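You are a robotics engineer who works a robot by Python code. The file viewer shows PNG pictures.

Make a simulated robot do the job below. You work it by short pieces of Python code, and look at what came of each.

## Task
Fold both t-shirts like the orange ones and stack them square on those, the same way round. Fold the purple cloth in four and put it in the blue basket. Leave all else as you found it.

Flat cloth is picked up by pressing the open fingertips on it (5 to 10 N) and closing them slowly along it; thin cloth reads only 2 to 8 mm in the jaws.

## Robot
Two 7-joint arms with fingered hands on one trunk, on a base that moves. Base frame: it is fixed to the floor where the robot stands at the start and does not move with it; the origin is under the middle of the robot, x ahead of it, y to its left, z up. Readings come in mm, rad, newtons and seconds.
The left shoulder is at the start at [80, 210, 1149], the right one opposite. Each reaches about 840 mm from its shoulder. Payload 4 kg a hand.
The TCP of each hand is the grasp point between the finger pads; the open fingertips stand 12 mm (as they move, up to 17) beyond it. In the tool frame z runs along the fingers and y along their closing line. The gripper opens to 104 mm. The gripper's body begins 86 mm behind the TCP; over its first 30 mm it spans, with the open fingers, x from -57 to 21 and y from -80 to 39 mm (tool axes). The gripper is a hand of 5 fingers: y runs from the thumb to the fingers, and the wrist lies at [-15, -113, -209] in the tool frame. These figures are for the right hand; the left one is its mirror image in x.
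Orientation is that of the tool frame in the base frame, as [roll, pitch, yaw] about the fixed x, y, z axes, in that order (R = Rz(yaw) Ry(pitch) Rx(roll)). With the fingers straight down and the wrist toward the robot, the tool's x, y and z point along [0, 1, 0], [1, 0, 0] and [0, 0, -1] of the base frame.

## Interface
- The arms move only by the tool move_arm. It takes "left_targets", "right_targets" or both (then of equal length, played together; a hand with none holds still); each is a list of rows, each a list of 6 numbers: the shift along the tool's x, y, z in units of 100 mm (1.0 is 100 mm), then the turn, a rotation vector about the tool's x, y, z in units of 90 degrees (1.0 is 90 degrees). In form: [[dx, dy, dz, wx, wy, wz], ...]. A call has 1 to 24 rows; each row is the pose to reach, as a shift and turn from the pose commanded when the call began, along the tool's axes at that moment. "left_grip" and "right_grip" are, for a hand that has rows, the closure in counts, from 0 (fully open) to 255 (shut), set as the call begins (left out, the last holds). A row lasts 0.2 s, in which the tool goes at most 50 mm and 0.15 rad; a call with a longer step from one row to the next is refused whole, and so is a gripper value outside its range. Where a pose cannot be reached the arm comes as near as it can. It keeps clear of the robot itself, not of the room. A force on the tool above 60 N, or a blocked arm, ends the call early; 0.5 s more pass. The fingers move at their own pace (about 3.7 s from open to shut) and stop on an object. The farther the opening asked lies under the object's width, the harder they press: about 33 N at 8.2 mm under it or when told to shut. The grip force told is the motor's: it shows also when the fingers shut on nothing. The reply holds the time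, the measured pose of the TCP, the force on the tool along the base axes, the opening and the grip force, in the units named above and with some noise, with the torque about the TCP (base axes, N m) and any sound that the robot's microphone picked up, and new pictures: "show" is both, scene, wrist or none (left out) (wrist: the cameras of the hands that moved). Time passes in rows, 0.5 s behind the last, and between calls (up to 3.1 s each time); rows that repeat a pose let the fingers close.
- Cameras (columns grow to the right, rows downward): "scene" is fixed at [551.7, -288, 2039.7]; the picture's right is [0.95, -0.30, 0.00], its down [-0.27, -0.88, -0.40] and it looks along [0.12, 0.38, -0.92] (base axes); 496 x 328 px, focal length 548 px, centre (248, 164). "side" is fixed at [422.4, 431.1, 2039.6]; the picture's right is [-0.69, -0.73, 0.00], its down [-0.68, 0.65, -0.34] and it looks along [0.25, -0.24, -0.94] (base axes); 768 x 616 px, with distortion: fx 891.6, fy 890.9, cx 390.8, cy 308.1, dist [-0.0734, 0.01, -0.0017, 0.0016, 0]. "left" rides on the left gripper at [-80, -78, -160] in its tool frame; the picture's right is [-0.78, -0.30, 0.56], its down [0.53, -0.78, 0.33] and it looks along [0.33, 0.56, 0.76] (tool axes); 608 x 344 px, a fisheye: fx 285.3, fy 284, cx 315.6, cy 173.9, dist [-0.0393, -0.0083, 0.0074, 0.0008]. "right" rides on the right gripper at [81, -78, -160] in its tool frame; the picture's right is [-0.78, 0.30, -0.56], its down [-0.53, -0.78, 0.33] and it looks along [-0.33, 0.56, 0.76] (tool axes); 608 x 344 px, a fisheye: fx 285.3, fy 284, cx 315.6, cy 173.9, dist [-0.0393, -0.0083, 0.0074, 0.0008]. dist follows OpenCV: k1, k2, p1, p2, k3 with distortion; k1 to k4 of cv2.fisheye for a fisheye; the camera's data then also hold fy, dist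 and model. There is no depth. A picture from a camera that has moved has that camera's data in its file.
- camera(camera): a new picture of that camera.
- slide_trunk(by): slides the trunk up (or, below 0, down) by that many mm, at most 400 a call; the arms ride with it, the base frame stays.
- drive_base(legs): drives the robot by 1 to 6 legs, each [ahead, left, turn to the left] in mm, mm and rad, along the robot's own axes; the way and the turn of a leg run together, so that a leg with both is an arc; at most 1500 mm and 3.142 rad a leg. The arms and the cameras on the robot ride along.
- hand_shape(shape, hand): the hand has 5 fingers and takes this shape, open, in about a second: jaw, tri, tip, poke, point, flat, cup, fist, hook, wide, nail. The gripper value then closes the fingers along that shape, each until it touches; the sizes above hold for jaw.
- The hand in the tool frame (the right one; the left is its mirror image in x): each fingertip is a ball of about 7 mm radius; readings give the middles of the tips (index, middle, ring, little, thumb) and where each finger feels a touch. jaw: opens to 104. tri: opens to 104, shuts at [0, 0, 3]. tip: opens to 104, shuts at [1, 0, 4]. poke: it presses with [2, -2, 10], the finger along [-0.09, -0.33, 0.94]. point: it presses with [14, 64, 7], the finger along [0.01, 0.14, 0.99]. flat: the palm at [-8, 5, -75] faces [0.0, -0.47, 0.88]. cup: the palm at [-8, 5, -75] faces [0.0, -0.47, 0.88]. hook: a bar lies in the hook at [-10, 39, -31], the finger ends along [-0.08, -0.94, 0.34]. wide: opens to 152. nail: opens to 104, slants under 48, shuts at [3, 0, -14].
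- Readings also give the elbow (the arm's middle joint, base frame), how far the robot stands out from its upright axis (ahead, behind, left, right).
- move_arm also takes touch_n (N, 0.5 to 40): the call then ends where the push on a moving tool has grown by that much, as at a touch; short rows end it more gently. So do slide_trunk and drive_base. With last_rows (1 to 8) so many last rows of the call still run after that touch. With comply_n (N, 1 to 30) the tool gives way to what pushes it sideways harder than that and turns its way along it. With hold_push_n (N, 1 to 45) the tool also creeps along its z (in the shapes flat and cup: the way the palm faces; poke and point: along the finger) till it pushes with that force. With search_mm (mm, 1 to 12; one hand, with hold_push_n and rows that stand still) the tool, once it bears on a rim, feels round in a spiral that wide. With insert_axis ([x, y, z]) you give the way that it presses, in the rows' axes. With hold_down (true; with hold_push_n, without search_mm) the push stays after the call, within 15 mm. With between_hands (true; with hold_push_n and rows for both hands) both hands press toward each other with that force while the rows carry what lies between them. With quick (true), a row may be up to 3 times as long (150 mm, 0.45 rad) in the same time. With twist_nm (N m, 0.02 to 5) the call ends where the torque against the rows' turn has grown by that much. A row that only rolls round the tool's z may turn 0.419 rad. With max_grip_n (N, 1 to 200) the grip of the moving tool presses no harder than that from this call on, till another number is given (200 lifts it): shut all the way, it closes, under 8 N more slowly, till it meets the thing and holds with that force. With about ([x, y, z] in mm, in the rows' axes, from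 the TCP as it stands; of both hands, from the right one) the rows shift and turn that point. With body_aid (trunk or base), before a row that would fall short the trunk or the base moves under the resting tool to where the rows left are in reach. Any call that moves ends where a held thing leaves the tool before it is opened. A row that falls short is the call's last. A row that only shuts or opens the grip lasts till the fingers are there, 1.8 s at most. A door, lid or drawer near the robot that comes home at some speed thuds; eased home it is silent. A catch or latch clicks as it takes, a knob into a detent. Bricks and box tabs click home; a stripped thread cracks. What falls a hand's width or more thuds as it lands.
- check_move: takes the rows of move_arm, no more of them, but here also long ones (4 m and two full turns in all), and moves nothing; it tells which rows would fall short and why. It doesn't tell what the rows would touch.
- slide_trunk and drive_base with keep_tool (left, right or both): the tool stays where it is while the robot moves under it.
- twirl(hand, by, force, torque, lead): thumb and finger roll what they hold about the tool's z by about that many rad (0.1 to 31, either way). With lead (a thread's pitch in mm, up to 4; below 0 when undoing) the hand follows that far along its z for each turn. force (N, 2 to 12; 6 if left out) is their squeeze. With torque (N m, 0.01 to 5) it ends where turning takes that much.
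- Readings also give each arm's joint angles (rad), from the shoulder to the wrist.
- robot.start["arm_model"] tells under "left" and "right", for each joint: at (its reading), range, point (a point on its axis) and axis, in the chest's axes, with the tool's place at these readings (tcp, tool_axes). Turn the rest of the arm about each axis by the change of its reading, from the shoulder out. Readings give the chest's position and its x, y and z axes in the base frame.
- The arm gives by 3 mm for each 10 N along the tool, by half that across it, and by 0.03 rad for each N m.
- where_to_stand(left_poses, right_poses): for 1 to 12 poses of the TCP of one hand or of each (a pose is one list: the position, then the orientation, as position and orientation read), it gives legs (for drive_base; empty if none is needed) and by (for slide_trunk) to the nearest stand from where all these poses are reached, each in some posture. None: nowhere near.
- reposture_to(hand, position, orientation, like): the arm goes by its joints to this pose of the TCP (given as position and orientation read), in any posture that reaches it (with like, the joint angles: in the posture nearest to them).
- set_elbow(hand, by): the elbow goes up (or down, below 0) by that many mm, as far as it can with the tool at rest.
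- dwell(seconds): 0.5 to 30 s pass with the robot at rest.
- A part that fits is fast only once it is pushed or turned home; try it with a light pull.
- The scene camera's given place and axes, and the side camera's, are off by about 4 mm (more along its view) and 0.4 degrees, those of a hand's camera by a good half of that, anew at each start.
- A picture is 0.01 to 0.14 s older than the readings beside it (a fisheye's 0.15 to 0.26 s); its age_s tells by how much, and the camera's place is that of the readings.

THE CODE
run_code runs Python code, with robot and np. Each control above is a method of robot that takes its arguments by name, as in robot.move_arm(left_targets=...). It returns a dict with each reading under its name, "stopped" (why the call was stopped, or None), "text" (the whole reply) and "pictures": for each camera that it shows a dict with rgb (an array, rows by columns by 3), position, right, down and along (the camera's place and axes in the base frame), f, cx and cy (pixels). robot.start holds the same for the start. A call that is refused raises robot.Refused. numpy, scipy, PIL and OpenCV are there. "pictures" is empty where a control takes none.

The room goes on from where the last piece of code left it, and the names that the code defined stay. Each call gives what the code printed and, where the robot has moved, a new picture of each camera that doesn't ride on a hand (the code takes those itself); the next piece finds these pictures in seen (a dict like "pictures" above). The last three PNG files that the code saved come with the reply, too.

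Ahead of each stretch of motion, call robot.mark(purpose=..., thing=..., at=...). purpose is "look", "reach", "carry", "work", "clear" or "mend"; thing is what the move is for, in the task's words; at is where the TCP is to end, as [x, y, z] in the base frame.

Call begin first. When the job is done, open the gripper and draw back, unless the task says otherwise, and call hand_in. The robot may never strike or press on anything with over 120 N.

Request:
begin()

```text
The code runs in /workdir/runs/start0.
time_s: 0.0
left_position: [449.8, 283.4, 948.7]
left_orientation: [-3.138, 0.0, 1.571]
left_contact_force: [0.0, 0.0, 0.0]
left_torque: [0.0, 0.0, 0.0]
left_gripper_width: 103.7
left_grasp_force: 0.0
left_shape: jaw
left_fingertips: [[-5.7, 57.9, 3.3], [11.2, 58.7, 4.0], [27.4, 59.2, 0.1], [42.6, 56.5, -19.5], [-0.5, -59.3, 2.1]]
left_joint angles: [1.162, 0.908, -1.031, 2.08, 0.78, -1.707, 0.41]
left_elbow: [156.0, 428.0, 956.0]
right_position: [474.7, -77.1, 1031.5]
right_orientation: [-3.138, 0.0, 1.571]
right_contact_force: [0.0, 0.0, 0.0]
right_torque: [0.0, 0.0, 0.0]
right_gripper_width: 103.7
right_grasp_force: 0.1
right_shape: jaw
right_fingertips: [[6.2, 57.7, 2.9], [-10.8, 58.8, 4.2], [-27.2, 59.3, -0.6], [-43.1, 57.0, -18.8], [-0.1, -58.7, 2.0]]
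right_joint angles: [-1.147, 1.272, 0.932, 1.901, -1.094, -1.698, -0.463]
right_elbow: [182.0, 55.0, 1050.0]
trunk travel left (down, up): [-524.0, 316.0]
robot x, y, heading: [1.4, -0.8, 0.003]
stands out: [550.0, 270.0, 500.0, 290.0]
chest position: [2.5, 1.6, 1149.1]
chest axes: [[1.0, 0.0, -0.0021], [0.0, 1.0, -0.0014], [0.0021, 0.0014, 1.0]]
at 0 s; pictures: scene, side
```

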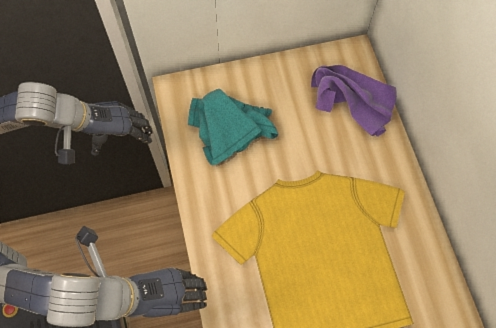

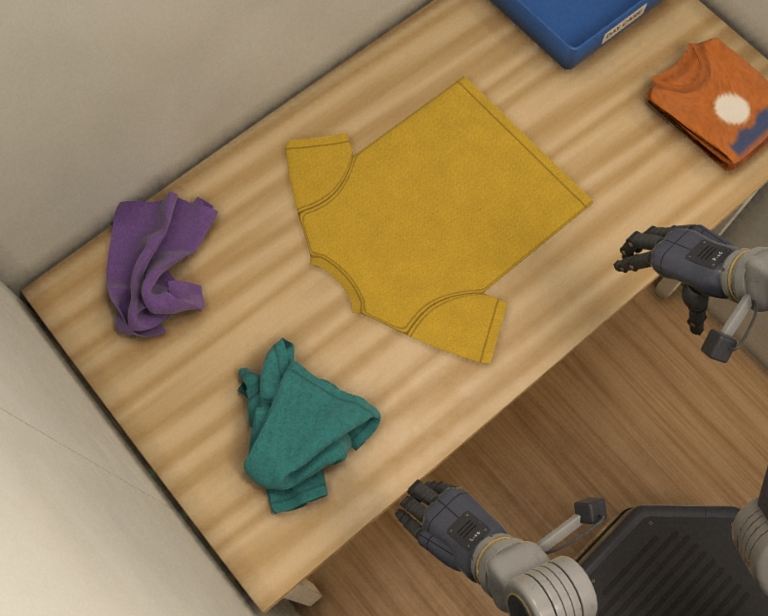

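```python
import json, cv2
from PIL import Image
s=robot.start
for k,v in s.items():
    if k not in('pictures','text'): print(k, v)
for k,p in s['pictures'].items():
    print(k,{a:(b if a!='rgb' else b.shape) for a,b in p.items()})
def save(a,name,sc=1):
    im=Image.fromarray(a)
    if sc!=1: im=im.resize((int(im.width*sc),int(im.height*sc)),Image.LANCZOS)
    im.save(name)
save(s['pictures']['side']['rgb'],'side.png',2)
save(s['pictures']['scene']['rgb'],'scene.png',3)
```

```text
stopped None
time_s 0.0
left_position [449.8, 283.4, 948.7]
left_orientation [-3.138, 0.0, 1.571]
left_contact_force [0.0, 0.0, 0.0]
left_torque [0.0, 0.0, 0.0]
left_gripper_width 103.7
left_grasp_force 0.0
left_shape jaw
left_fingertips [[-5.7, 57.9, 3.3], [11.2, 58.7, 4.0], [27.4, 59.2, 0.1], [42.6, 56.5, -19.5], [-0.5, -59.3, 2.1]]
left_joint angles [1.162, 0.908, -1.031, 2.08, 0.78, -1.707, 0.41]
left_elbow [156.0, 428.0, 956.0]
right_position [474.7, -77.1, 1031.5]
right_orientation [-3.138, 0.0, 1.571]
right_contact_force [0.0, 0.0, 0.0]
right_torque [0.0, 0.0, 0.0]
right_gripper_width 103.7
right_grasp_force 0.1
right_shape jaw
right_fingertips [[6.2, 57.7, 2.9], [-10.8, 58.8, 4.2], [-27.2, 59.3, -0.6], [-43.1, 57.0, -18.8], [-0.1, -58.7, 2.0]]
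right_joint angles [-1.147, 1.272, 0.932, 1.901, -1.094, -1.698, -0.463]
right_elbow [182.0, 55.0, 1050.0]
trunk travel left (down, up) [-524.0, 316.0]
robot x, y, heading [1.4, -0.8, 0.003]
stands out [550.0, 270.0, 500.0, 290.0]
chest position [2.5, 1.6, 1149.1]
chest axes [[1.0, 0.0, -0.0021], [0.0, 1.0, -0.0014], [0.0021, 0.0014, 1.0]]
arm_model {'left': {'at': [1.16256, 0.9074, -1.03062, 2.08078, 0.78051, -1.70693, 0.41103], 'range': [[-1.8675, 1.8675], [-1.15192, 2.16421], [-2.56563, 2.56563], [0.03491, 2.56563], [-2.86234, 2.86234], [-2.00713, 2.00713], [-3.00197, 3.00197]], 'point': [[77.4, 208.3, 70.6], [77.5, 208.4, 0.6], [105.8, 273.5, -54.7], [153.5, 426.6, -191.8], [200.9, 376.3, -122.2], [332.0, 295.2, 11.4], [374.2, 295.3, -44.4]], 'axis': [[-0.0021, -0.0014, 1.0], [0.9178, -0.3971, 0.0014], [-0.3142, -0.724, 0.6141], [0.2637, -0.6879, -0.6762], [-0.6426, 0.3975, -0.655], [-0.3188, -0.9161, -0.2431], [-0.6031, -0.0019, 0.7977]], 'slides': [False, False, False, False, False, False, False], 'tcp': [445.8, 280.7, -197.6], 'tool_axes': [[0.0001, 1.0, 0.0024], [1.0, -0.0001, 0.0016], [0.0016, 0.0024, -1.0]]}, 'right': {'at': [-1.14686, 1.27235, 0.93218, 1.90084, -1.0938, -1.69751, -0.46269], 'range': [[-1.8675, 1.8675], [-1.15192, 2.16421], [-2.56563, 2.56563], [0.03491, 2.56563], [-2.86234, 2.86234], [-2.00713, 2.00713], [-3.00197, 3.00197]], 'point': [[77.4, -211.7, 70.0], [77.5, -211.6, 0.0], [113.0, -133.2, -26.3], [179.6, 53.3, -99.0], [227.6, -4.8, -36.3], [356.5, -95.5, 93.3], [398.7, -95.4, 37.4]], 'axis': [[0.0021, 0.0014, -1.0], [0.9115, -0.4113, 0.0014], [0.3938, 0.8716, -0.2919], [0.4478, -0.4593, -0.7671], [0.6317, -0.4446, 0.635], [-0.3565, -0.894, -0.2714], [0.6031, 0.0017, -0.7977]], 'slides': [False, False, False, False, False, False, False], 'tcp':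 [470.3, -80.0, -115.7], 'tool_axes': [[0.0005, 1.0, 0.0025], [1.0, -0.0005, 0.0016], [0.0016, 0.0025, -1.0]]}}
scene {'position': array([ 551.7, -288. , 2039.7]), 'right': array([ 0.955 , -0.2967,  0.    ]), 'down': array([-0.2722, -0.8763, -0.3974]), 'along': array([ 0.1179,  0.3795, -0.9176]), 'f': 547.5, 'cx': 248.0, 'cy': 164.0, 'age_s': 0.08, 'rgb': (328, 496, 3)}
right {'position': array([ 396.5,    3.6, 1191.2]), 'right': array([ 0.2962, -0.7776,  0.5548]), 'down': array([-0.7787, -0.5328, -0.3311]), 'along': array([ 0.5531, -0.334 , -0.7633]), 'f': 285.3, 'cx': 315.6, 'cy': 173.9, 'fy': 284.0, 'dist': array([-0.0393, -0.0083,  0.0074,  0.0008]), 'model': 'fisheye', 'age_s': 0.186, 'rgb': (344, 608, 3)}
left {'position': array([ 371.2,  202.4, 1109.3]), 'right': array([-0.2985, -0.775 , -0.5569]), 'down': array([-0.777 ,  0.5362, -0.3299]), 'along': array([ 0.5542,  0.3343, -0.7623]), 'f': 285.3, 'cx': 315.6, 'cy': 173.9, 'fy': 284.0, 'dist': array([-0.0393, -0.0083,  0.0074,  0.0008]), 'model': 'fisheye', 'age_s': 0.241, 'rgb': (344, 608, 3)}
side {'position': array([ 422.4,  431.1, 2039.6]), 'right': array([-0.6884, -0.7253,  0.    ]), 'down': array([-0.6817,  0.647 , -0.3415]), 'along': array([ 0.2477, -0.2351, -0.9399]), 'f': 891.6, 'cx': 390.8, 'cy': 308.1, 'fy': 890.9, 'dist': array([-0.0734,  0.01  , -0.0017,  0.0016,  0.    ]), 'model': 'radial', 'age_s': 0.077, 'rgb': (616, 768, 3)}
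at 0 s; pictures: side.png, scene.png
```

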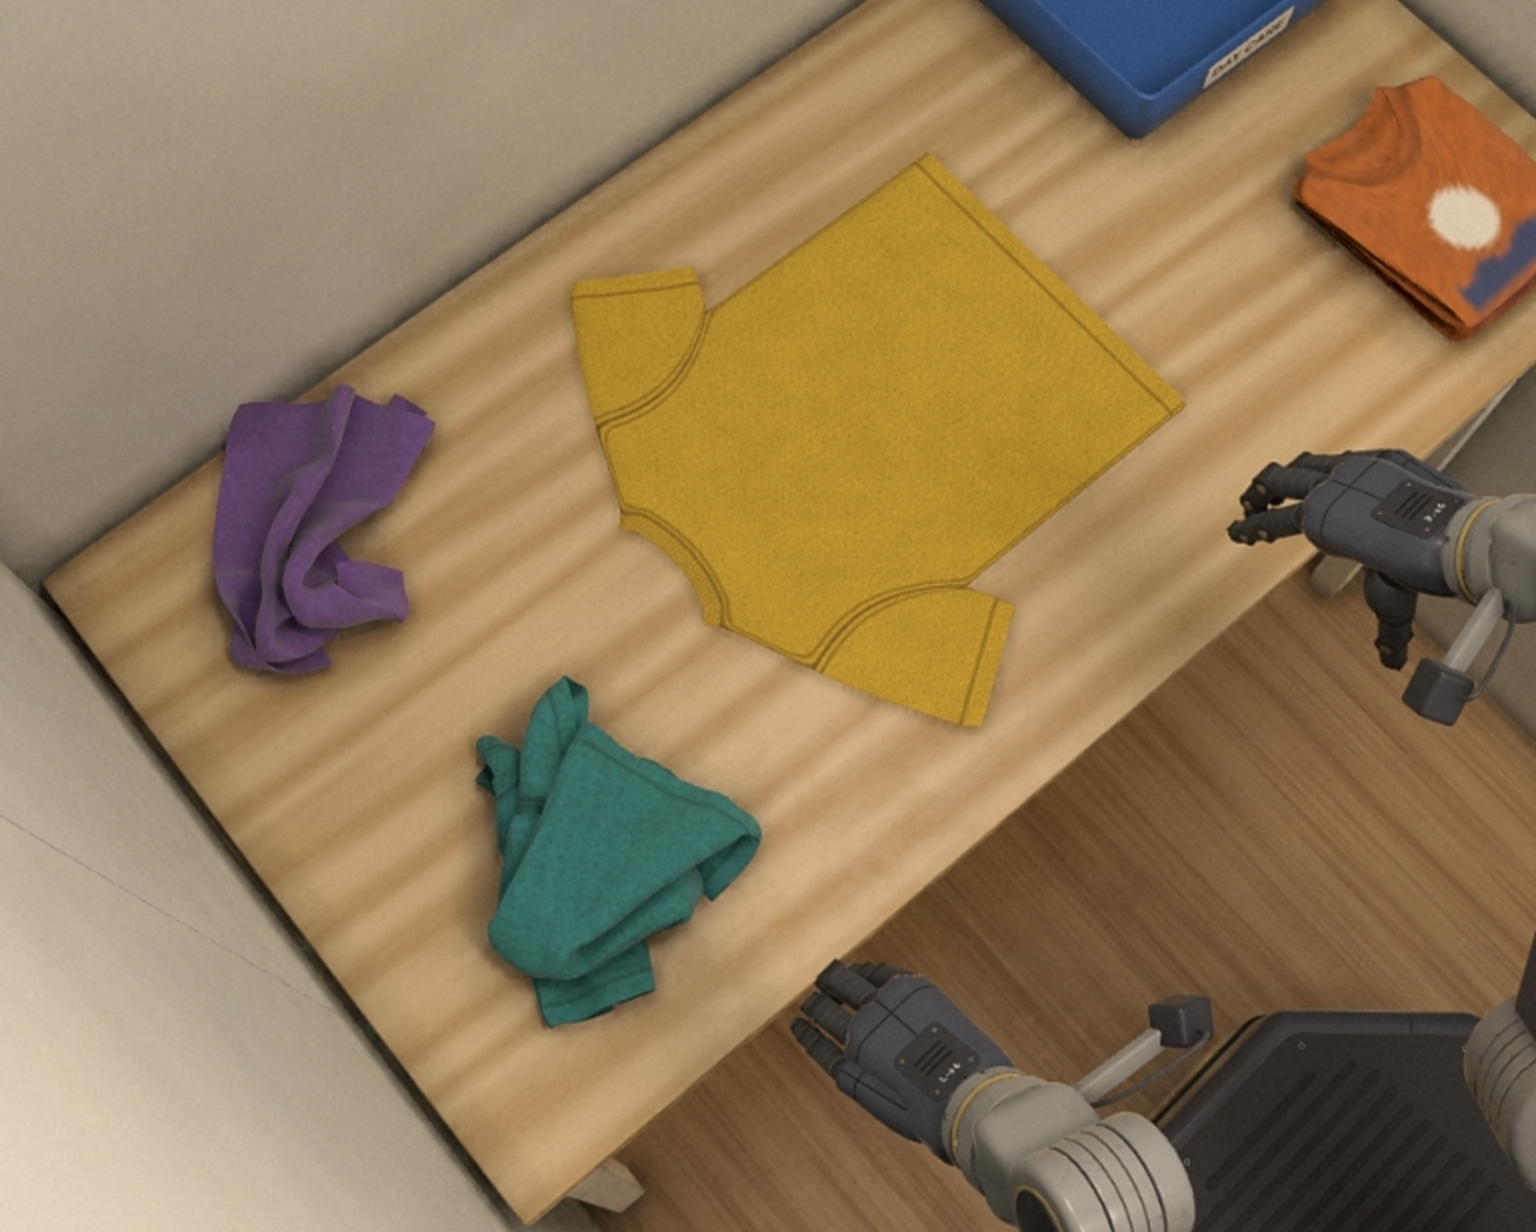

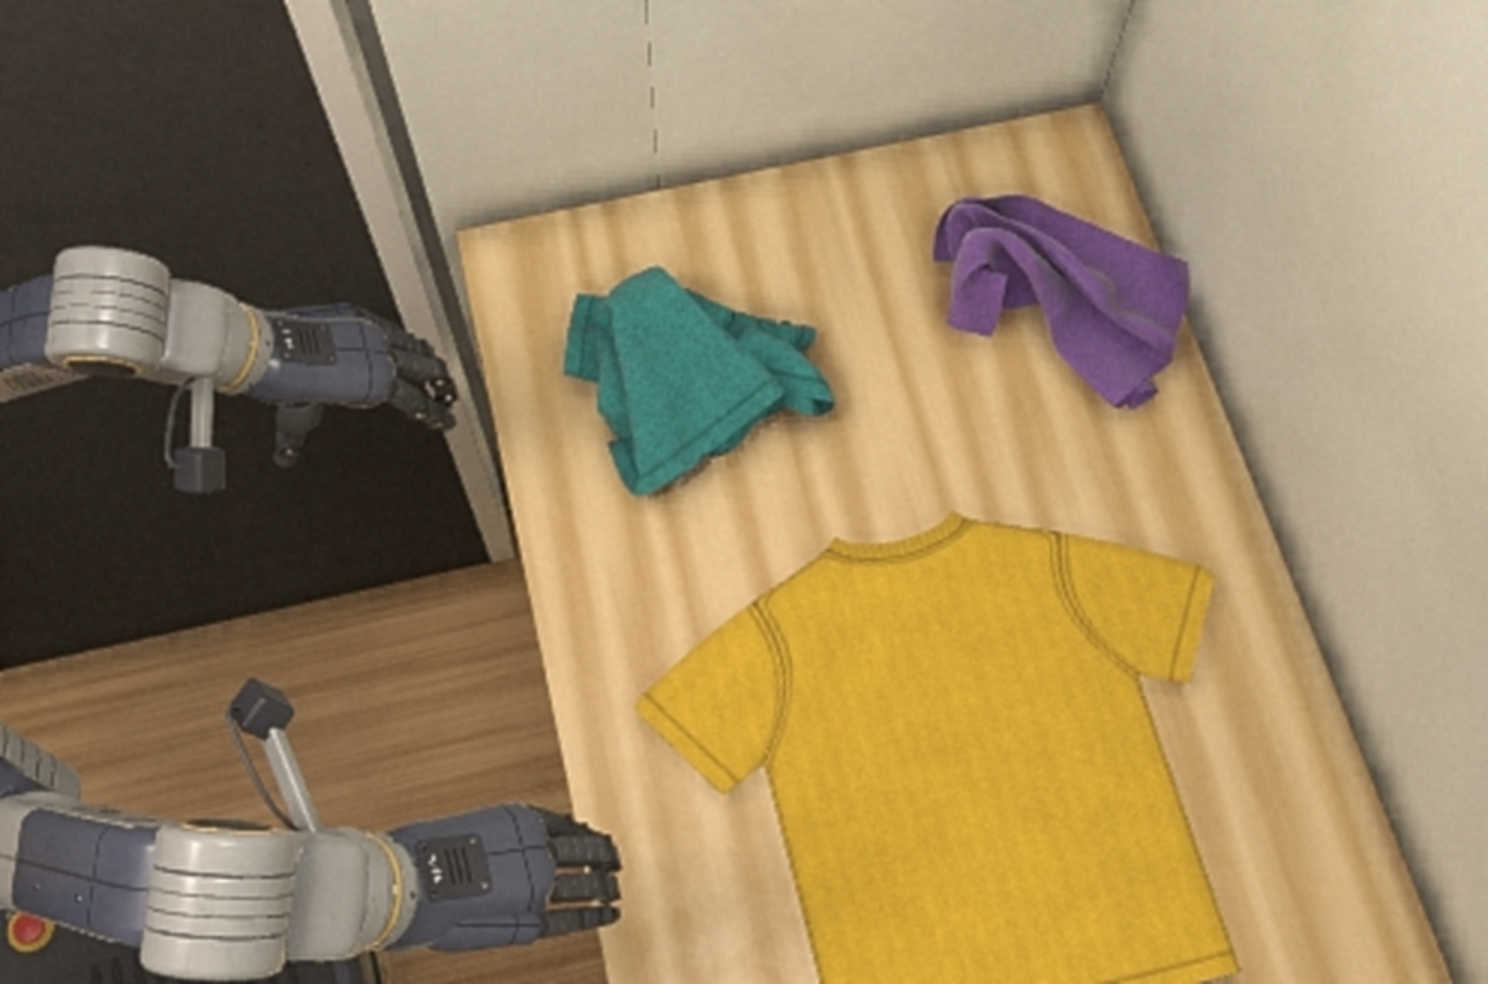

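```python
from scipy.spatial.transform import Rotation as Rot
def Kof(p): return np.array([[p['f'],0,p['cx']],[0,p.get('fy',p['f']),p['cy']],[0,0,1.]])
def Rc(p): return np.array([p['right'],p['down'],p['along']],float)
def ray(p,uv):
    uv=np.array(uv,float).reshape(-1,1,2); K=Kof(p)
    m=p.get('model')
    if m=='fisheye': n=cv2.fisheye.undistortPoints(uv,K,np.array(p['dist'],float))
    elif m=='radial': n=cv2.undistortPoints(uv,K,np.array(p['dist'],float))
    else: n=cv2.undistortPoints(uv,K,None)
    n=n.reshape(-1,2); d=np.c_[n,np.ones(len(n))]@Rc(p)
    return d/np.linalg.norm(d,axis=1)[:,None]
def onz(p,uv,z):
    d=ray(p,uv); o=np.array(p['position'],float)
    return o+d*((z-o[2])/d[:,2])[:,None]
def proj(p,P):
    P=np.array(P,float).reshape(-1,3); c=(P-np.array(p['position']))@Rc(p).T; K=Kof(p)
    m=p.get('model')
    if m=='fisheye':
        r=np.hypot(c[:,0],c[:,1]); th=np.arctan2(r,c[:,2]); k=p['dist']
        td=th*(1+k[0]*th**2+k[1]*th**4+k[2]*th**6+k[3]*th**8); sc=td/np.maximum(r,1e-9)
        return np.c_[K[0,0]*c[:,0]*sc+K[0,2],K[1,1]*c[:,1]*sc+K[1,2]]
    x=c[:,0]/c[:,2]; y=c[:,1]/c[:,2]
    if m=='radial':
        k1,k2,p1,p2,k3=p['dist']; r2=x*x+y*y; f=1+k1*r2+k2*r2**2+k3*r2**3
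        x,y=x*f+2*p1*x*y+p2*(r2+2*x*x), y*f+p1*(r2+2*y*y)+2*p2*x*y
    return np.c_[K[0,0]*x+K[0,2],K[1,1]*y+K[1,2]]
def tri(ps,uvs):
    A=np.zeros((3,3));b=np.zeros(3);L=[]
    for p,uv in zip(ps,uvs):
        d=ray(p,uv)[0];o=np.array(p['position'],float);M=np.eye(3)-np.outer(d,d);A+=M;b+=M@o;L.append((M,o))
    X=np.linalg.solve(A,b)
    return X,[float(np.linalg.norm(M@(X-o))) for M,o in L]
P0=s['pictures']
pairs=[((42,582),(1100,102)),((525,1226),(458,232)),((573,284),(1214,572)),((694,267),(1188,684)),((982,727),(637,706)),((1014,606),(725,795)),((927,153),(1240,970)),((620,526),(953,511)),((708,625),(836,537)),((968,582),(767,765)),((711,311),(1140,678))]
for a,b in pairs:
    print(tri([P0['side'],P0['scene']],[np.array(a)/2-.25,np.array(b)/3-.33]))
save(P0['left']['rgb'],'l.png',2);save(P0['right']['rgb'],'r.png',2)
```

```text
(array([1147.0910084 ,  506.5510203 ,  797.52198916]), [7.4692957519634495, 7.469295751963268])
(array([548.60430132, 541.24007533, 800.06659103]), [5.33334534384473, 5.333345343844888])
(array([1058.61209094,   48.01714814,  802.14335851]), [7.713571798635864, 7.713571798635677])
(array([1002.33864021,  -32.03708681,  802.44247923]), [8.89467008858429, 8.894670088584224])
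(array([581.80995603,  75.92330008, 807.37791197]), [5.017766403233231, 5.017766403233308])
(array([628.97941484,  -9.41920931, 803.49870902]), [7.252475081210322, 7.252475081210278])
(array([ 951.94834406, -243.65815967,  800.84002748]), [8.248521353649375, 8.2485213536492])
(array([875.85796919, 159.61894148, 804.62379734]), [8.106585840677926, 8.106585840678099])
(array([774.92935172, 165.42054965, 804.5026392 ]), [5.661651543492749, 5.661651543492627])
(array([665.77849798,   2.62041361, 805.72438196]), [6.754543998507792, 6.754543998507969])
(array([967.53449231, -16.1099506 , 798.62109303]), [6.907264322058365, 6.9072643220583565])
at 0 s; pictures: l.png, r.png
```

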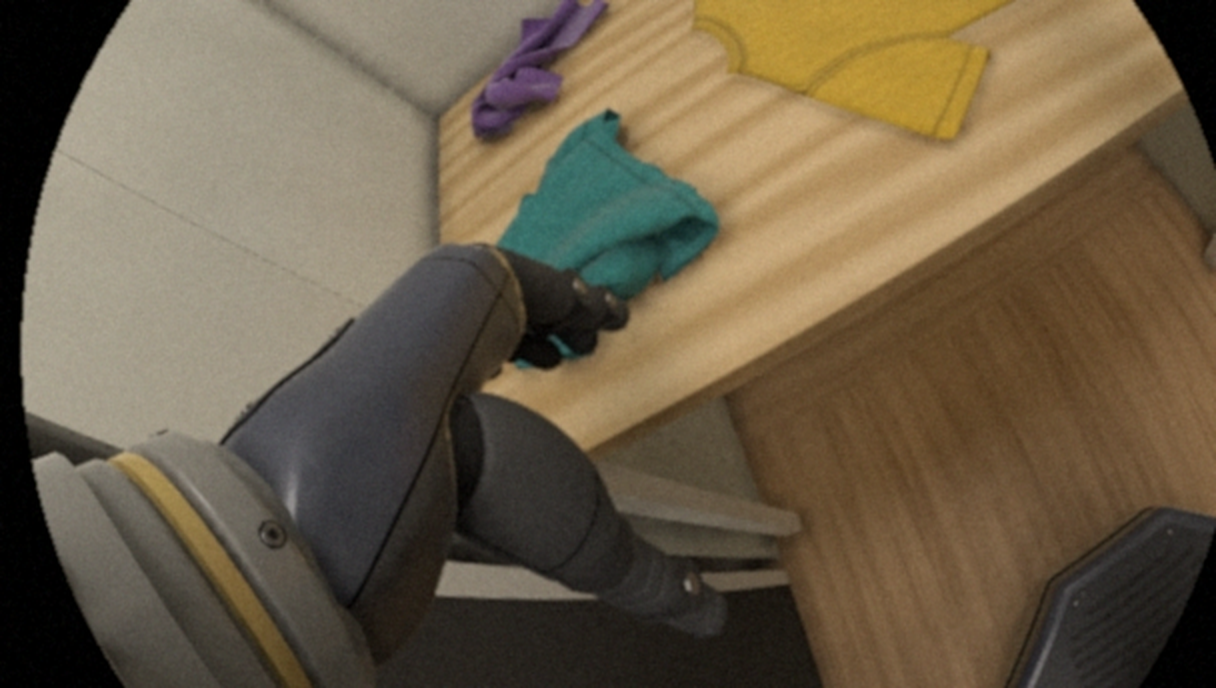

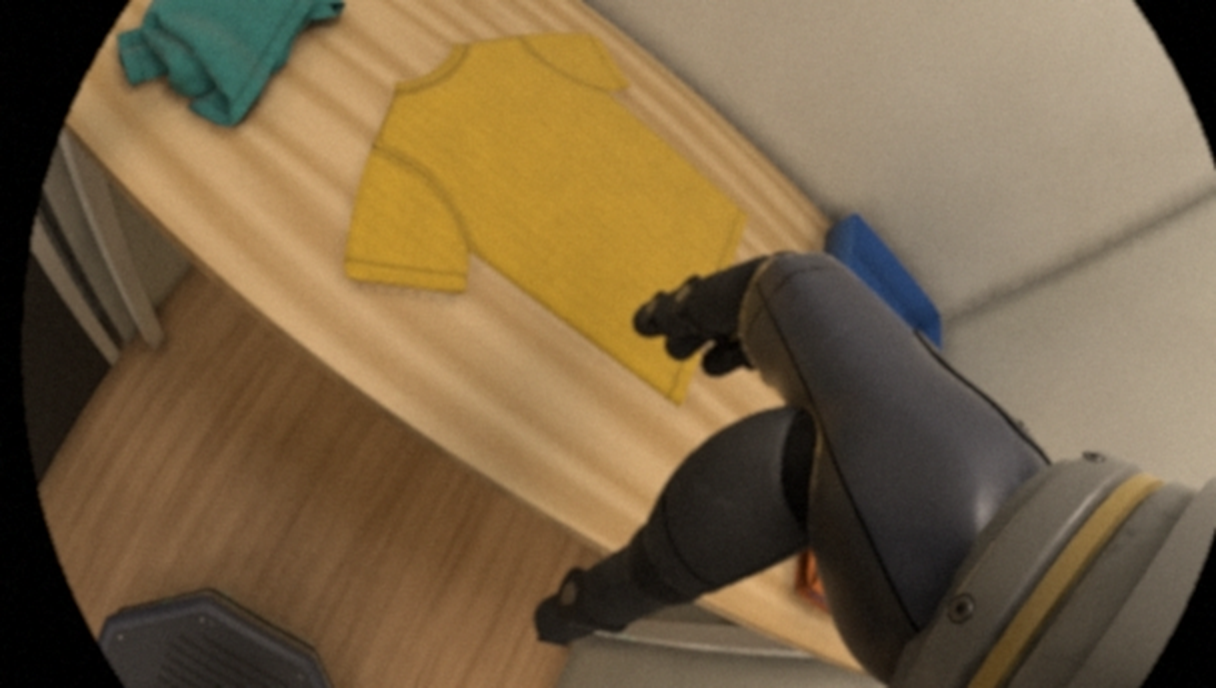

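```python
ZT=800.
def top(p,x0=450,x1=1200,y0=-900,y1=600,z=None,sc=1.0,grid=50,name=None,pts=None):
    # image: up=+x, left=+y
    z=ZT if z is None else z
    W=int((y1-y0)*sc);H=int((x1-x0)*sc)
    yy,xx=np.meshgrid(y1-(np.arange(W)+.5)/sc,x1-(np.arange(H)+.5)/sc)
    P=np.c_[xx.ravel(),yy.ravel(),np.full(xx.size,z)]
    uv=proj(p,P).astype(np.float32)
    front=((P-np.array(p['position']))@np.array(p['along']))>0
    if p.get('model')!='fisheye': uv[~front]=-10
    im=cv2.remap(p['rgb'],uv[:,0].reshape(H,W),uv[:,1].reshape(H,W),cv2.INTER_CUBIC)
    im=np.ascontiguousarray(im)
    if grid:
        ov=im.copy()
        for x in range(int(np.ceil(x0/grid))*grid,int(x1)+1,grid):
            r=int((x1-x)*sc);cv2.line(ov,(0,r),(W,r),(255,255,255),1)
        for y in range(int(np.ceil(y0/grid))*grid,int(y1)+1,grid):
            c=int((y1-y)*sc);cv2.line(ov,(c,0),(c,H),(255,255,255),1)
        im=cv2.addWeighted(ov,.3,im,.7,0)
        for x in range(int(np.ceil(x0/grid))*grid,int(x1)+1,grid):
            r=int((x1-x)*sc);cv2.putText(im,str(x),(2,r-2),0,.4,(0,0,255),1,cv2.LINE_AA)
        for y in range(int(np.ceil(y0/grid))*grid,int(y1)+1,grid):
            c=int((y1-y)*sc);cv2.putText(im,str(y),(c+2,12),0,.4,(0,0,255),1,cv2.LINE_AA)
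    if pts is not None:
        for q in pts: cv2.circle(im,(int((y1-q[1])*sc),int((x1-q[0])*sc)),4,(255,0,0),1)
    if name: save(im,name)
    return im
top(P0['side'],name='t1.png');top(P0['scene'],name='t2.png')
save(P0['side']['rgb'][0:200,568:768],'o.png',5)
```

```text
at 0 s; pictures: t1.png, t2.png, o.png
```

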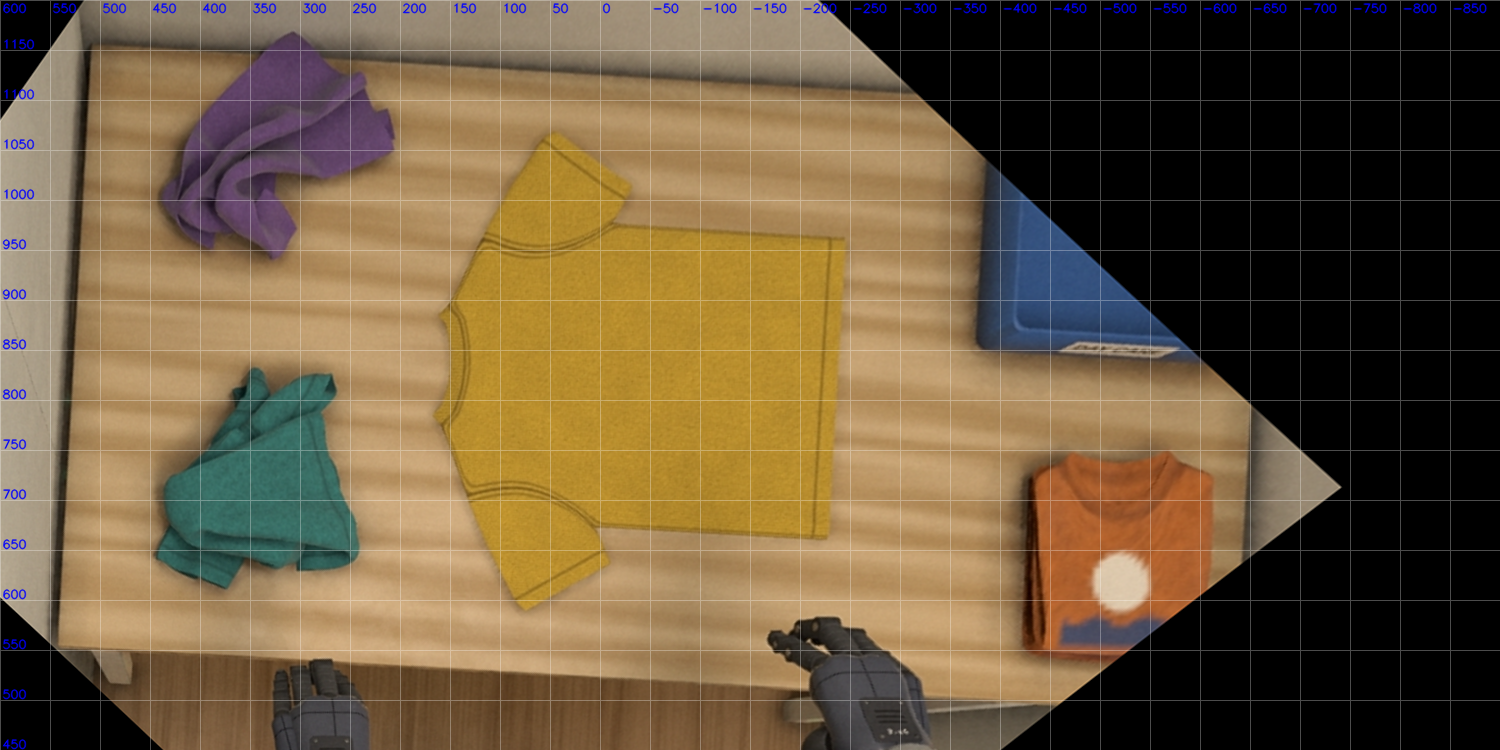

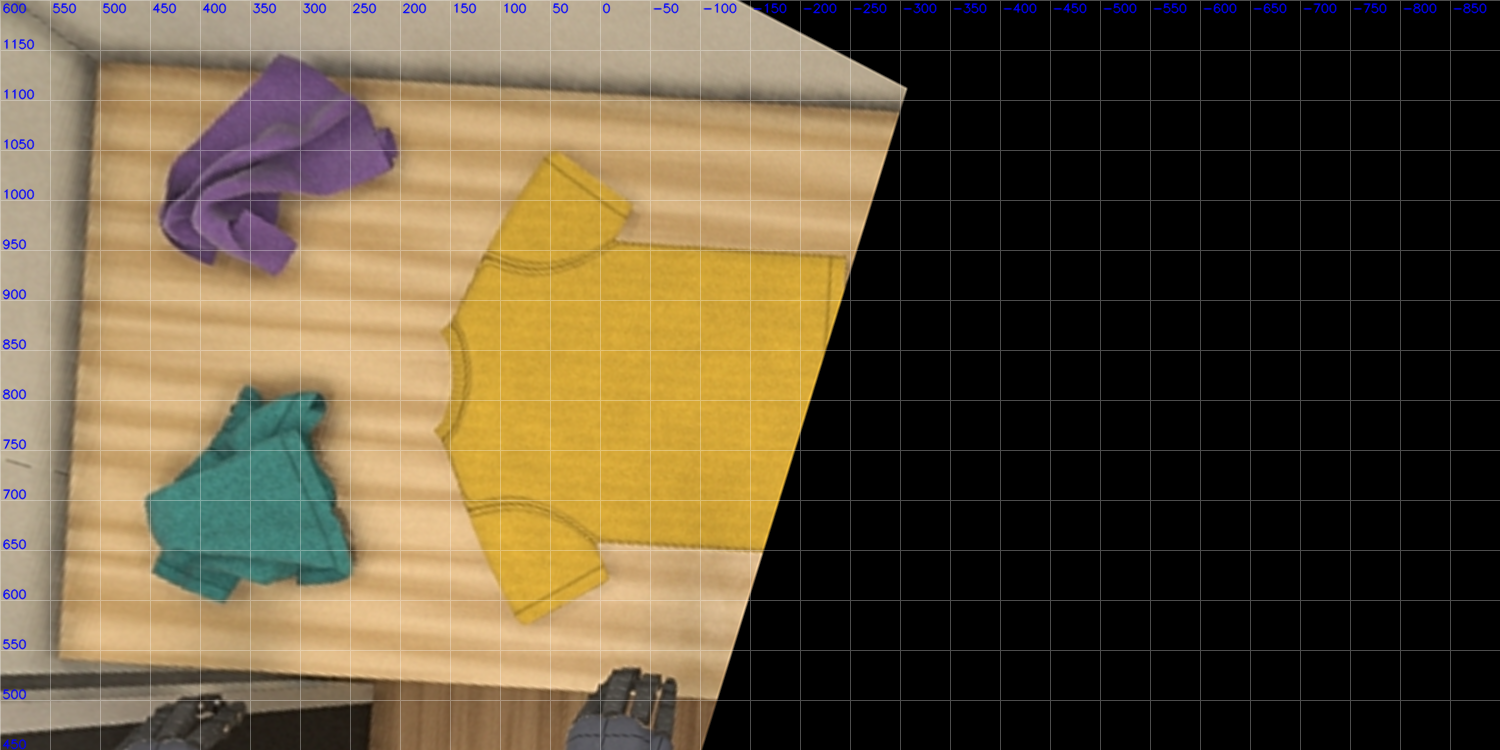

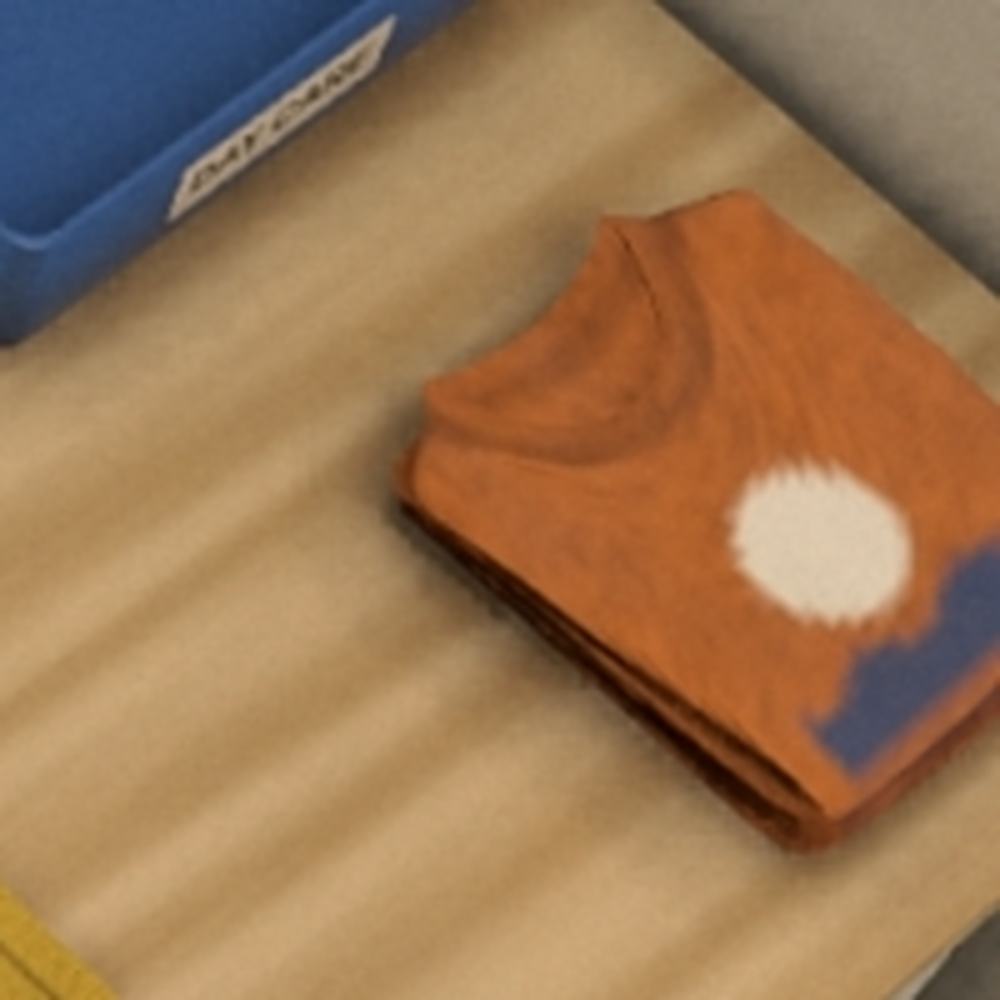

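```python
a=top(P0['left'],500,1200,-350,550,sc=1.0);b=top(P0['right'],500,1200,-350,550,sc=1.0)
save(np.hstack([a,b]),'t1.png')
a=top(P0['side'],-200,1000,-800,800,z=0,sc=.6,grid=100);b=top(P0['right'],-200,1200,-900,800,z=0,sc=.6,grid=100);c=top(P0['left'],-200,1200,-900,800,z=0,sc=.6,grid=100)
save(a,'t2.png');save(np.hstack([b,c]),'t3.png')
```

```text
at 0 s; pictures: t1.png, t2.png
```

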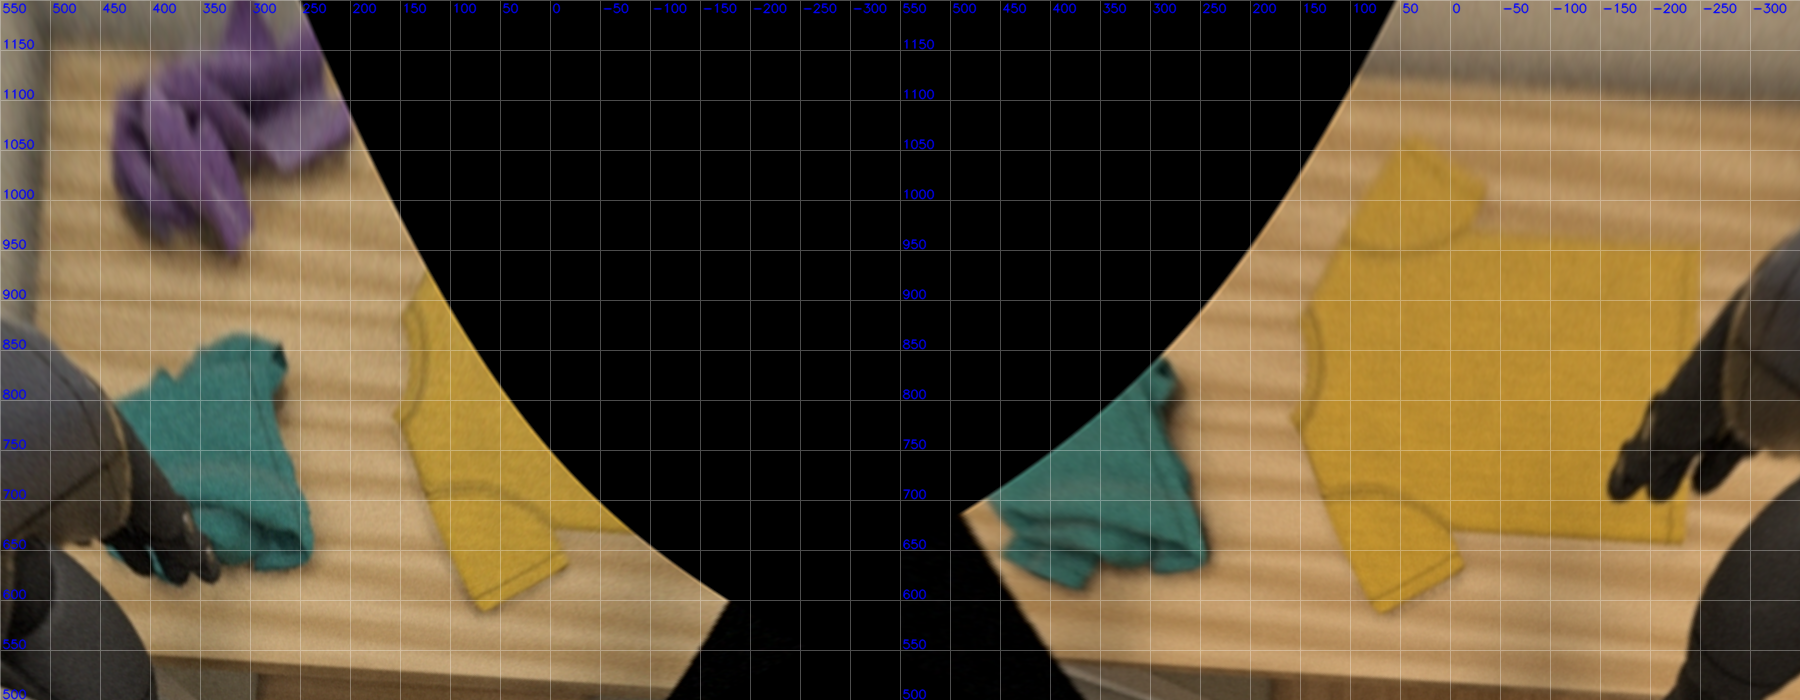

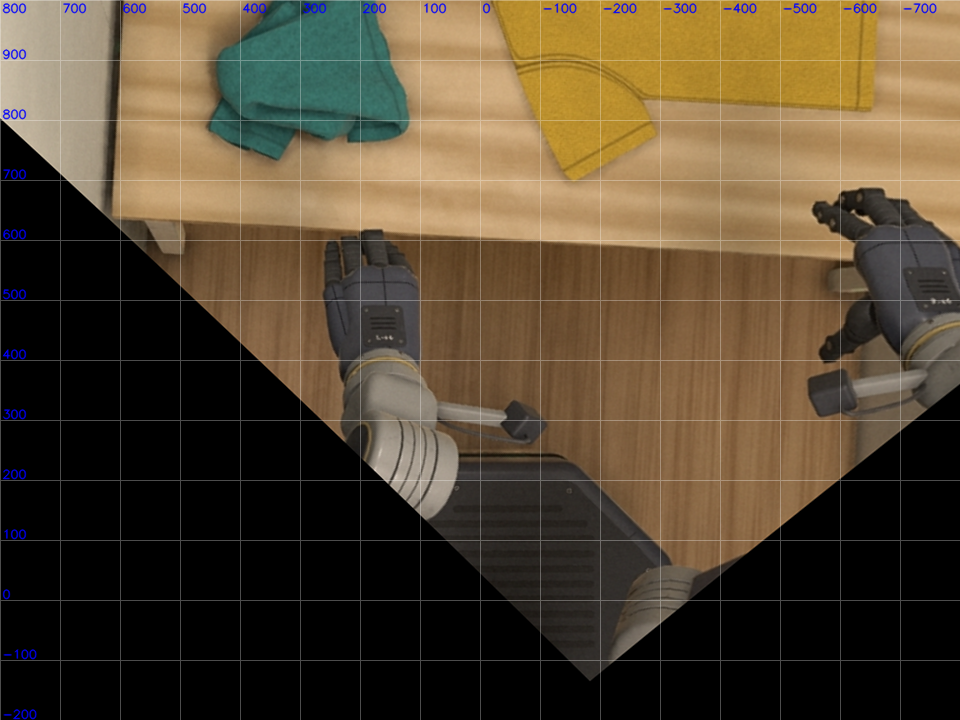

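```python
from scipy.optimize import least_squares
import copy
def patch(p,c,r,sc=2,z=800):
    im=top(p,c[0]-r,c[0]+r,c[1]-r,c[1]+r,z=z,sc=sc,grid=0).astype(np.float32)
    s_=im.sum(2)+1
    return cv2.GaussianBlur((im[...,2]/s_).astype(np.float32),(0,0),2)
feat={'collarN':(785,166),'collarF':(885,161),'slNo':(590,75),'slNi':(637,-8),'pitN':(674,3),'hemN':(661,-227),'hemF':(960,-245),'slFo':(1068,45),'slFi':(1013,-31),'pitF':(975,-15)}
vis={'side':list(feat),'scene':['collarN','collarF','slNo','slNi','pitN','slFo','slFi','pitF'],'left':['collarN','slNo','slNi','pitN'],'right':['collarN','collarF','slNo','slNi','pitN','hemN','hemF','slFo','slFi','pitF']}
obs=[]
for f,c in feat.items():
    T=patch(P0['side'],c,20)
    for cam in vis:
        if f not in vis[cam]: continue
        I=patch(P0[cam],c,45)
        m=cv2.matchTemplate(I,T,cv2.TM_CCOEFF_NORMED); r,cc=np.unravel_index(m.argmax(),m.shape)
        q=np.array([c[0]-(r-50)/2,c[1]-(cc-50)/2,800]); obs.append((cam,f,proj(P0[cam],q)[0]))
        print(f,cam,q[:2]-c,round(float(m.max()),2),end=' | ')
    print()
def corr(p,d):
    q=dict(p);R=Rot.from_rotvec(d[3:]).as_matrix()
    q['position']=np.array(p['position'])+d[:3]
    for k in('right','down','along'):q[k]=R@np.array(p[k])
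    return q
cams=['side','scene','left','right'];fl=list(feat)
def res(x):
    r=[];h=x[0];D=x[1:25].reshape(4,6);F=x[25:].reshape(-1,2)
    C={c:corr(P0[c],D[i]) for i,c in enumerate(cams)}
    for cam,f,uv in obs: r+=list((proj(C[cam],[*F[fl.index(f)],h])[0]-uv)/0.5)
    for i,c in enumerate(cams):
        k=1 if i<2 else .55
        r+=list(D[i,:3]/(3.5*k))+list(D[i,3:]/(np.radians(.3)*k))
    return np.array(r)
x0=np.r_[800,np.zeros(24),np.array(list(feat.values()),float).ravel()]
sol=least_squares(res,x0,x_scale=np.r_[1,np.tile([1,1,1,.001,.001,.001],4),np.ones(20)])
np.set_printoptions(precision=3,suppress=True,linewidth=150)
print(sol.x[0],sol.cost);D=sol.x[1:25].reshape(4,6);print(D[:,:3],np.degrees(D[:,3:]));print(dict(zip(fl,sol.x[25:].reshape(-1,2).round(0).tolist())))
cov=np.linalg.inv(sol.jac.T@sol.jac);print(np.sqrt(np.diag(cov))[[0,25,26]])
```

```text
collarN side [0. 0.] 1.0 | collarN scene [-16.   -1.5] 0.99 | collarN left [-0.5 -8.5] 0.99 | collarN right [-4. -6.] 0.98 | 
collarF side [0. 0.] 1.0 | collarF scene [-17.5  -2. ] 0.99 | collarF right [-6.  -6.5] 0.98 | 
slNo side [0. 0.] 1.0 | slNo scene [-15.    0.5] 1.0 | slNo left [-2.5 -8.5] 0.99 | slNo right [-4.5 -6. ] 1.0 | 
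slNi side [0. 0.] 1.0 | slNi scene [-16.   1.] 1.0 | slNi left [-3. -9.] 0.99 | slNi right [-5.  -5.5] 1.0 | 
pitN side [0. 0.] 1.0 | pitN scene [-15.5   0.5] 0.99 | pitN left [-2.5 -8.5] 0.99 | pitN right [-4.5 -5. ] 0.99 | 
hemN side [0. 0.] 1.0 | hemN right [-5.5 -5.5] 0.99 | 
hemF side [0. 0.] 1.0 | hemF right [-7.5 -6. ] 0.97 | 
slFo side [0. 0.] 1.0 | slFo scene [-19.5  -2. ] 1.0 | slFo right [-4. -9.] 0.98 | 
slFi side [0. 0.] 1.0 | slFi scene [-19.5  -1. ] 1.0 | slFi right [-2.5 -6. ] 0.95 | 
pitF side [0. 0.] 1.0 | pitF scene [-17.5  -2. ] 0.99 | pitF right [-6.5 -6. ] 0.96 | 
802.3993111720594 7.727046200717639
[[-0.    -2.695 -2.863]
 [ 1.303 -1.844  2.25 ]
 [-0.218  1.031 -0.744]
 [-0.176  0.342  0.929]] [[-0.148  0.157 -0.23 ]
 [-0.162 -0.404  0.018]
 [ 0.034  0.042  0.05 ]
 [-0.003  0.007  0.011]]
{'collarN': [779.0, 160.0], 'collarF': [878.0, 154.0], 'slNo': [585.0, 70.0], 'slNi': [631.0, -13.0], 'pitN': [668.0, -2.0], 'hemN': [654.0, -231.0], 'hemF': [952.0, -250.0], 'slFo': [1060.0, 38.0], 'slFi': [1005.0, -37.0], 'pitF': [967.0, -21.0]}
[2.645 2.314 1.698]
at 0 s; pictures: none, as the robot has not moved
```

```python
DC={c:D[i].copy() for i,c in enumerate(cams)}
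def cam(name):
    p=robot.camera(camera=name)['pictures'][name]
    return corr(p,DC[name]) if name in('side','scene') else p
S0=corr(P0['side'],DC['side']);C0=corr(P0['scene'],DC['scene'])
a=top(S0,480,800,-680,-360,z=800,sc=2.5,grid=20);b=top(S0,480,800,-680,-360,z=835,sc=2.5,grid=20)
save(np.hstack([a,b]),'t1.png')
top(S0,480,1200,-700,580,z=801,sc=1.2,name='t2.png')
AM=s['arm_model']
def fk(h,q):
    m=AM[h];T=np.eye(4);pts=[]
    for i in range(7):
        a=np.array(m['axis'][i]);a=a/np.linalg.norm(a);p=np.array(m['point'][i])
        pts.append(T[:3,:3]@p+T[:3,3])
        R=Rot.from_rotvec(a*(q[i]-m['at'][i])).as_matrix();A=np.eye(4);A[:3,:3]=R;A[:3,3]=p-R@p;T=T@A
    return T[:3,:3]@np.array(m['tcp'])+T[:3,3],T[:3,:3]@np.array(m['tool_axes']).T,np.array(pts)
for h in('left','right'):
    print(fk(h,AM[h]['at']))
    print(fk(h,[0,0,0,0,0,0,0]))
r=robot.check_move(right_targets=[[0,2,2,0,0,0]]);print(r)
print(robot.where_to_stand(left_poses=[[1030,30,810,-3.1416,0,1.5708],[620,30,810,-3.1416,0,1.5708]],right_poses=[[940,-230,810,-3.1416,0,1.5708],[670,-230,810,-3.1416,0,1.5708]]))
```

```text
(array([ 445.8,  280.7, -197.6]), array([[ 0.   ,  1.   ,  0.002],
       [ 1.   , -0.   ,  0.002],
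       [ 0.002,  0.002, -1.   ]]), array([[  77.4,  208.3,   70.6],
       [  77.5,  208.4,    0.6],
       [ 105.8,  273.5,  -54.7],
       [ 153.5,  426.6, -191.8],
       [ 200.9,  376.3, -122.2],
       [ 332. ,  295.2,   11.4],
       [ 374.2,  295.3,  -44.4]]))
(array([  43.865,  194.622, -834.858]), array([[ 0.   ,  0.8  , -0.6  ],
       [ 1.   ,  0.001,  0.001],
       [ 0.002, -0.6  , -0.8  ]]), array([[  77.4  ,  208.3  ,   70.6  ],
       [  77.53 ,  208.442,    0.6  ],
       [  77.67 ,  208.52 ,  -89.383],
       [  58.079,  208.856, -299.448],
       [  78.198,  208.952, -395.449],
       [  78.604,  209.236, -599.442],
       [  78.774,  209.321, -669.403]]))
(array([ 470.3,  -80. , -115.7]), array([[ 0.001,  1.   ,  0.002],
       [ 1.   , -0.001,  0.003],
       [ 0.003,  0.002, -1.   ]]), array([[  77.4, -211.7,   70. ],
       [  77.5, -211.6,    0. ],
       [ 113. , -133.2,  -26.3],
       [ 179.6,   53.3,  -99. ],
       [ 227.6,   -4.8,  -36.3],
       [ 356.5,  -95.5,   93.3],
       [ 398.7,  -95.4,   37.4]]))
(array([  44.085, -195.571, -835.451]), array([[ 0.   ,  0.8  , -0.6  ],
       [ 1.   ,  0.001,  0.001],
       [ 0.001, -0.6  , -0.8  ]]), array([[  77.4  , -211.7  ,   70.   ],
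       [  77.529, -211.558,    0.   ],
       [  77.694, -211.513,  -89.991],
       [  58.126, -211.189, -300.039],
       [  78.354, -211.154, -395.965],
       [  78.829, -210.873, -600.017],
       [  78.953, -210.827, -670.058]]))
{'stopped': None, 'text': 'every row is in reach\nright fingertips at the last pose, as now bent (base frame): [[731.0, -72.0, 829.0], [732.0, -89.0, 828.0], [732.0, -106.0, 832.0], [730.0, -121.0, 851.0], [614.0, -78.0, 830.0]]', 'every row is in reach': '', 'right fingertips at the last pose, as now bent (base frame)': [[731.0, -72.0, 829.0], [732.0, -89.0, 828.0], [732.0, -106.0, 832.0], [730.0, -121.0, 851.0], [614.0, -78.0, 830.0]], 'pictures': {}}
{'stopped': None, 'text': 'legs: [[450.0, 0.0, 0.0]]\nby: 100.0', 'legs': [[450.0, 0.0, 0.0]], 'by': 100.0, 'pictures': {}}
at 0 s; pictures: scene, side, t1.png, t2.png
```

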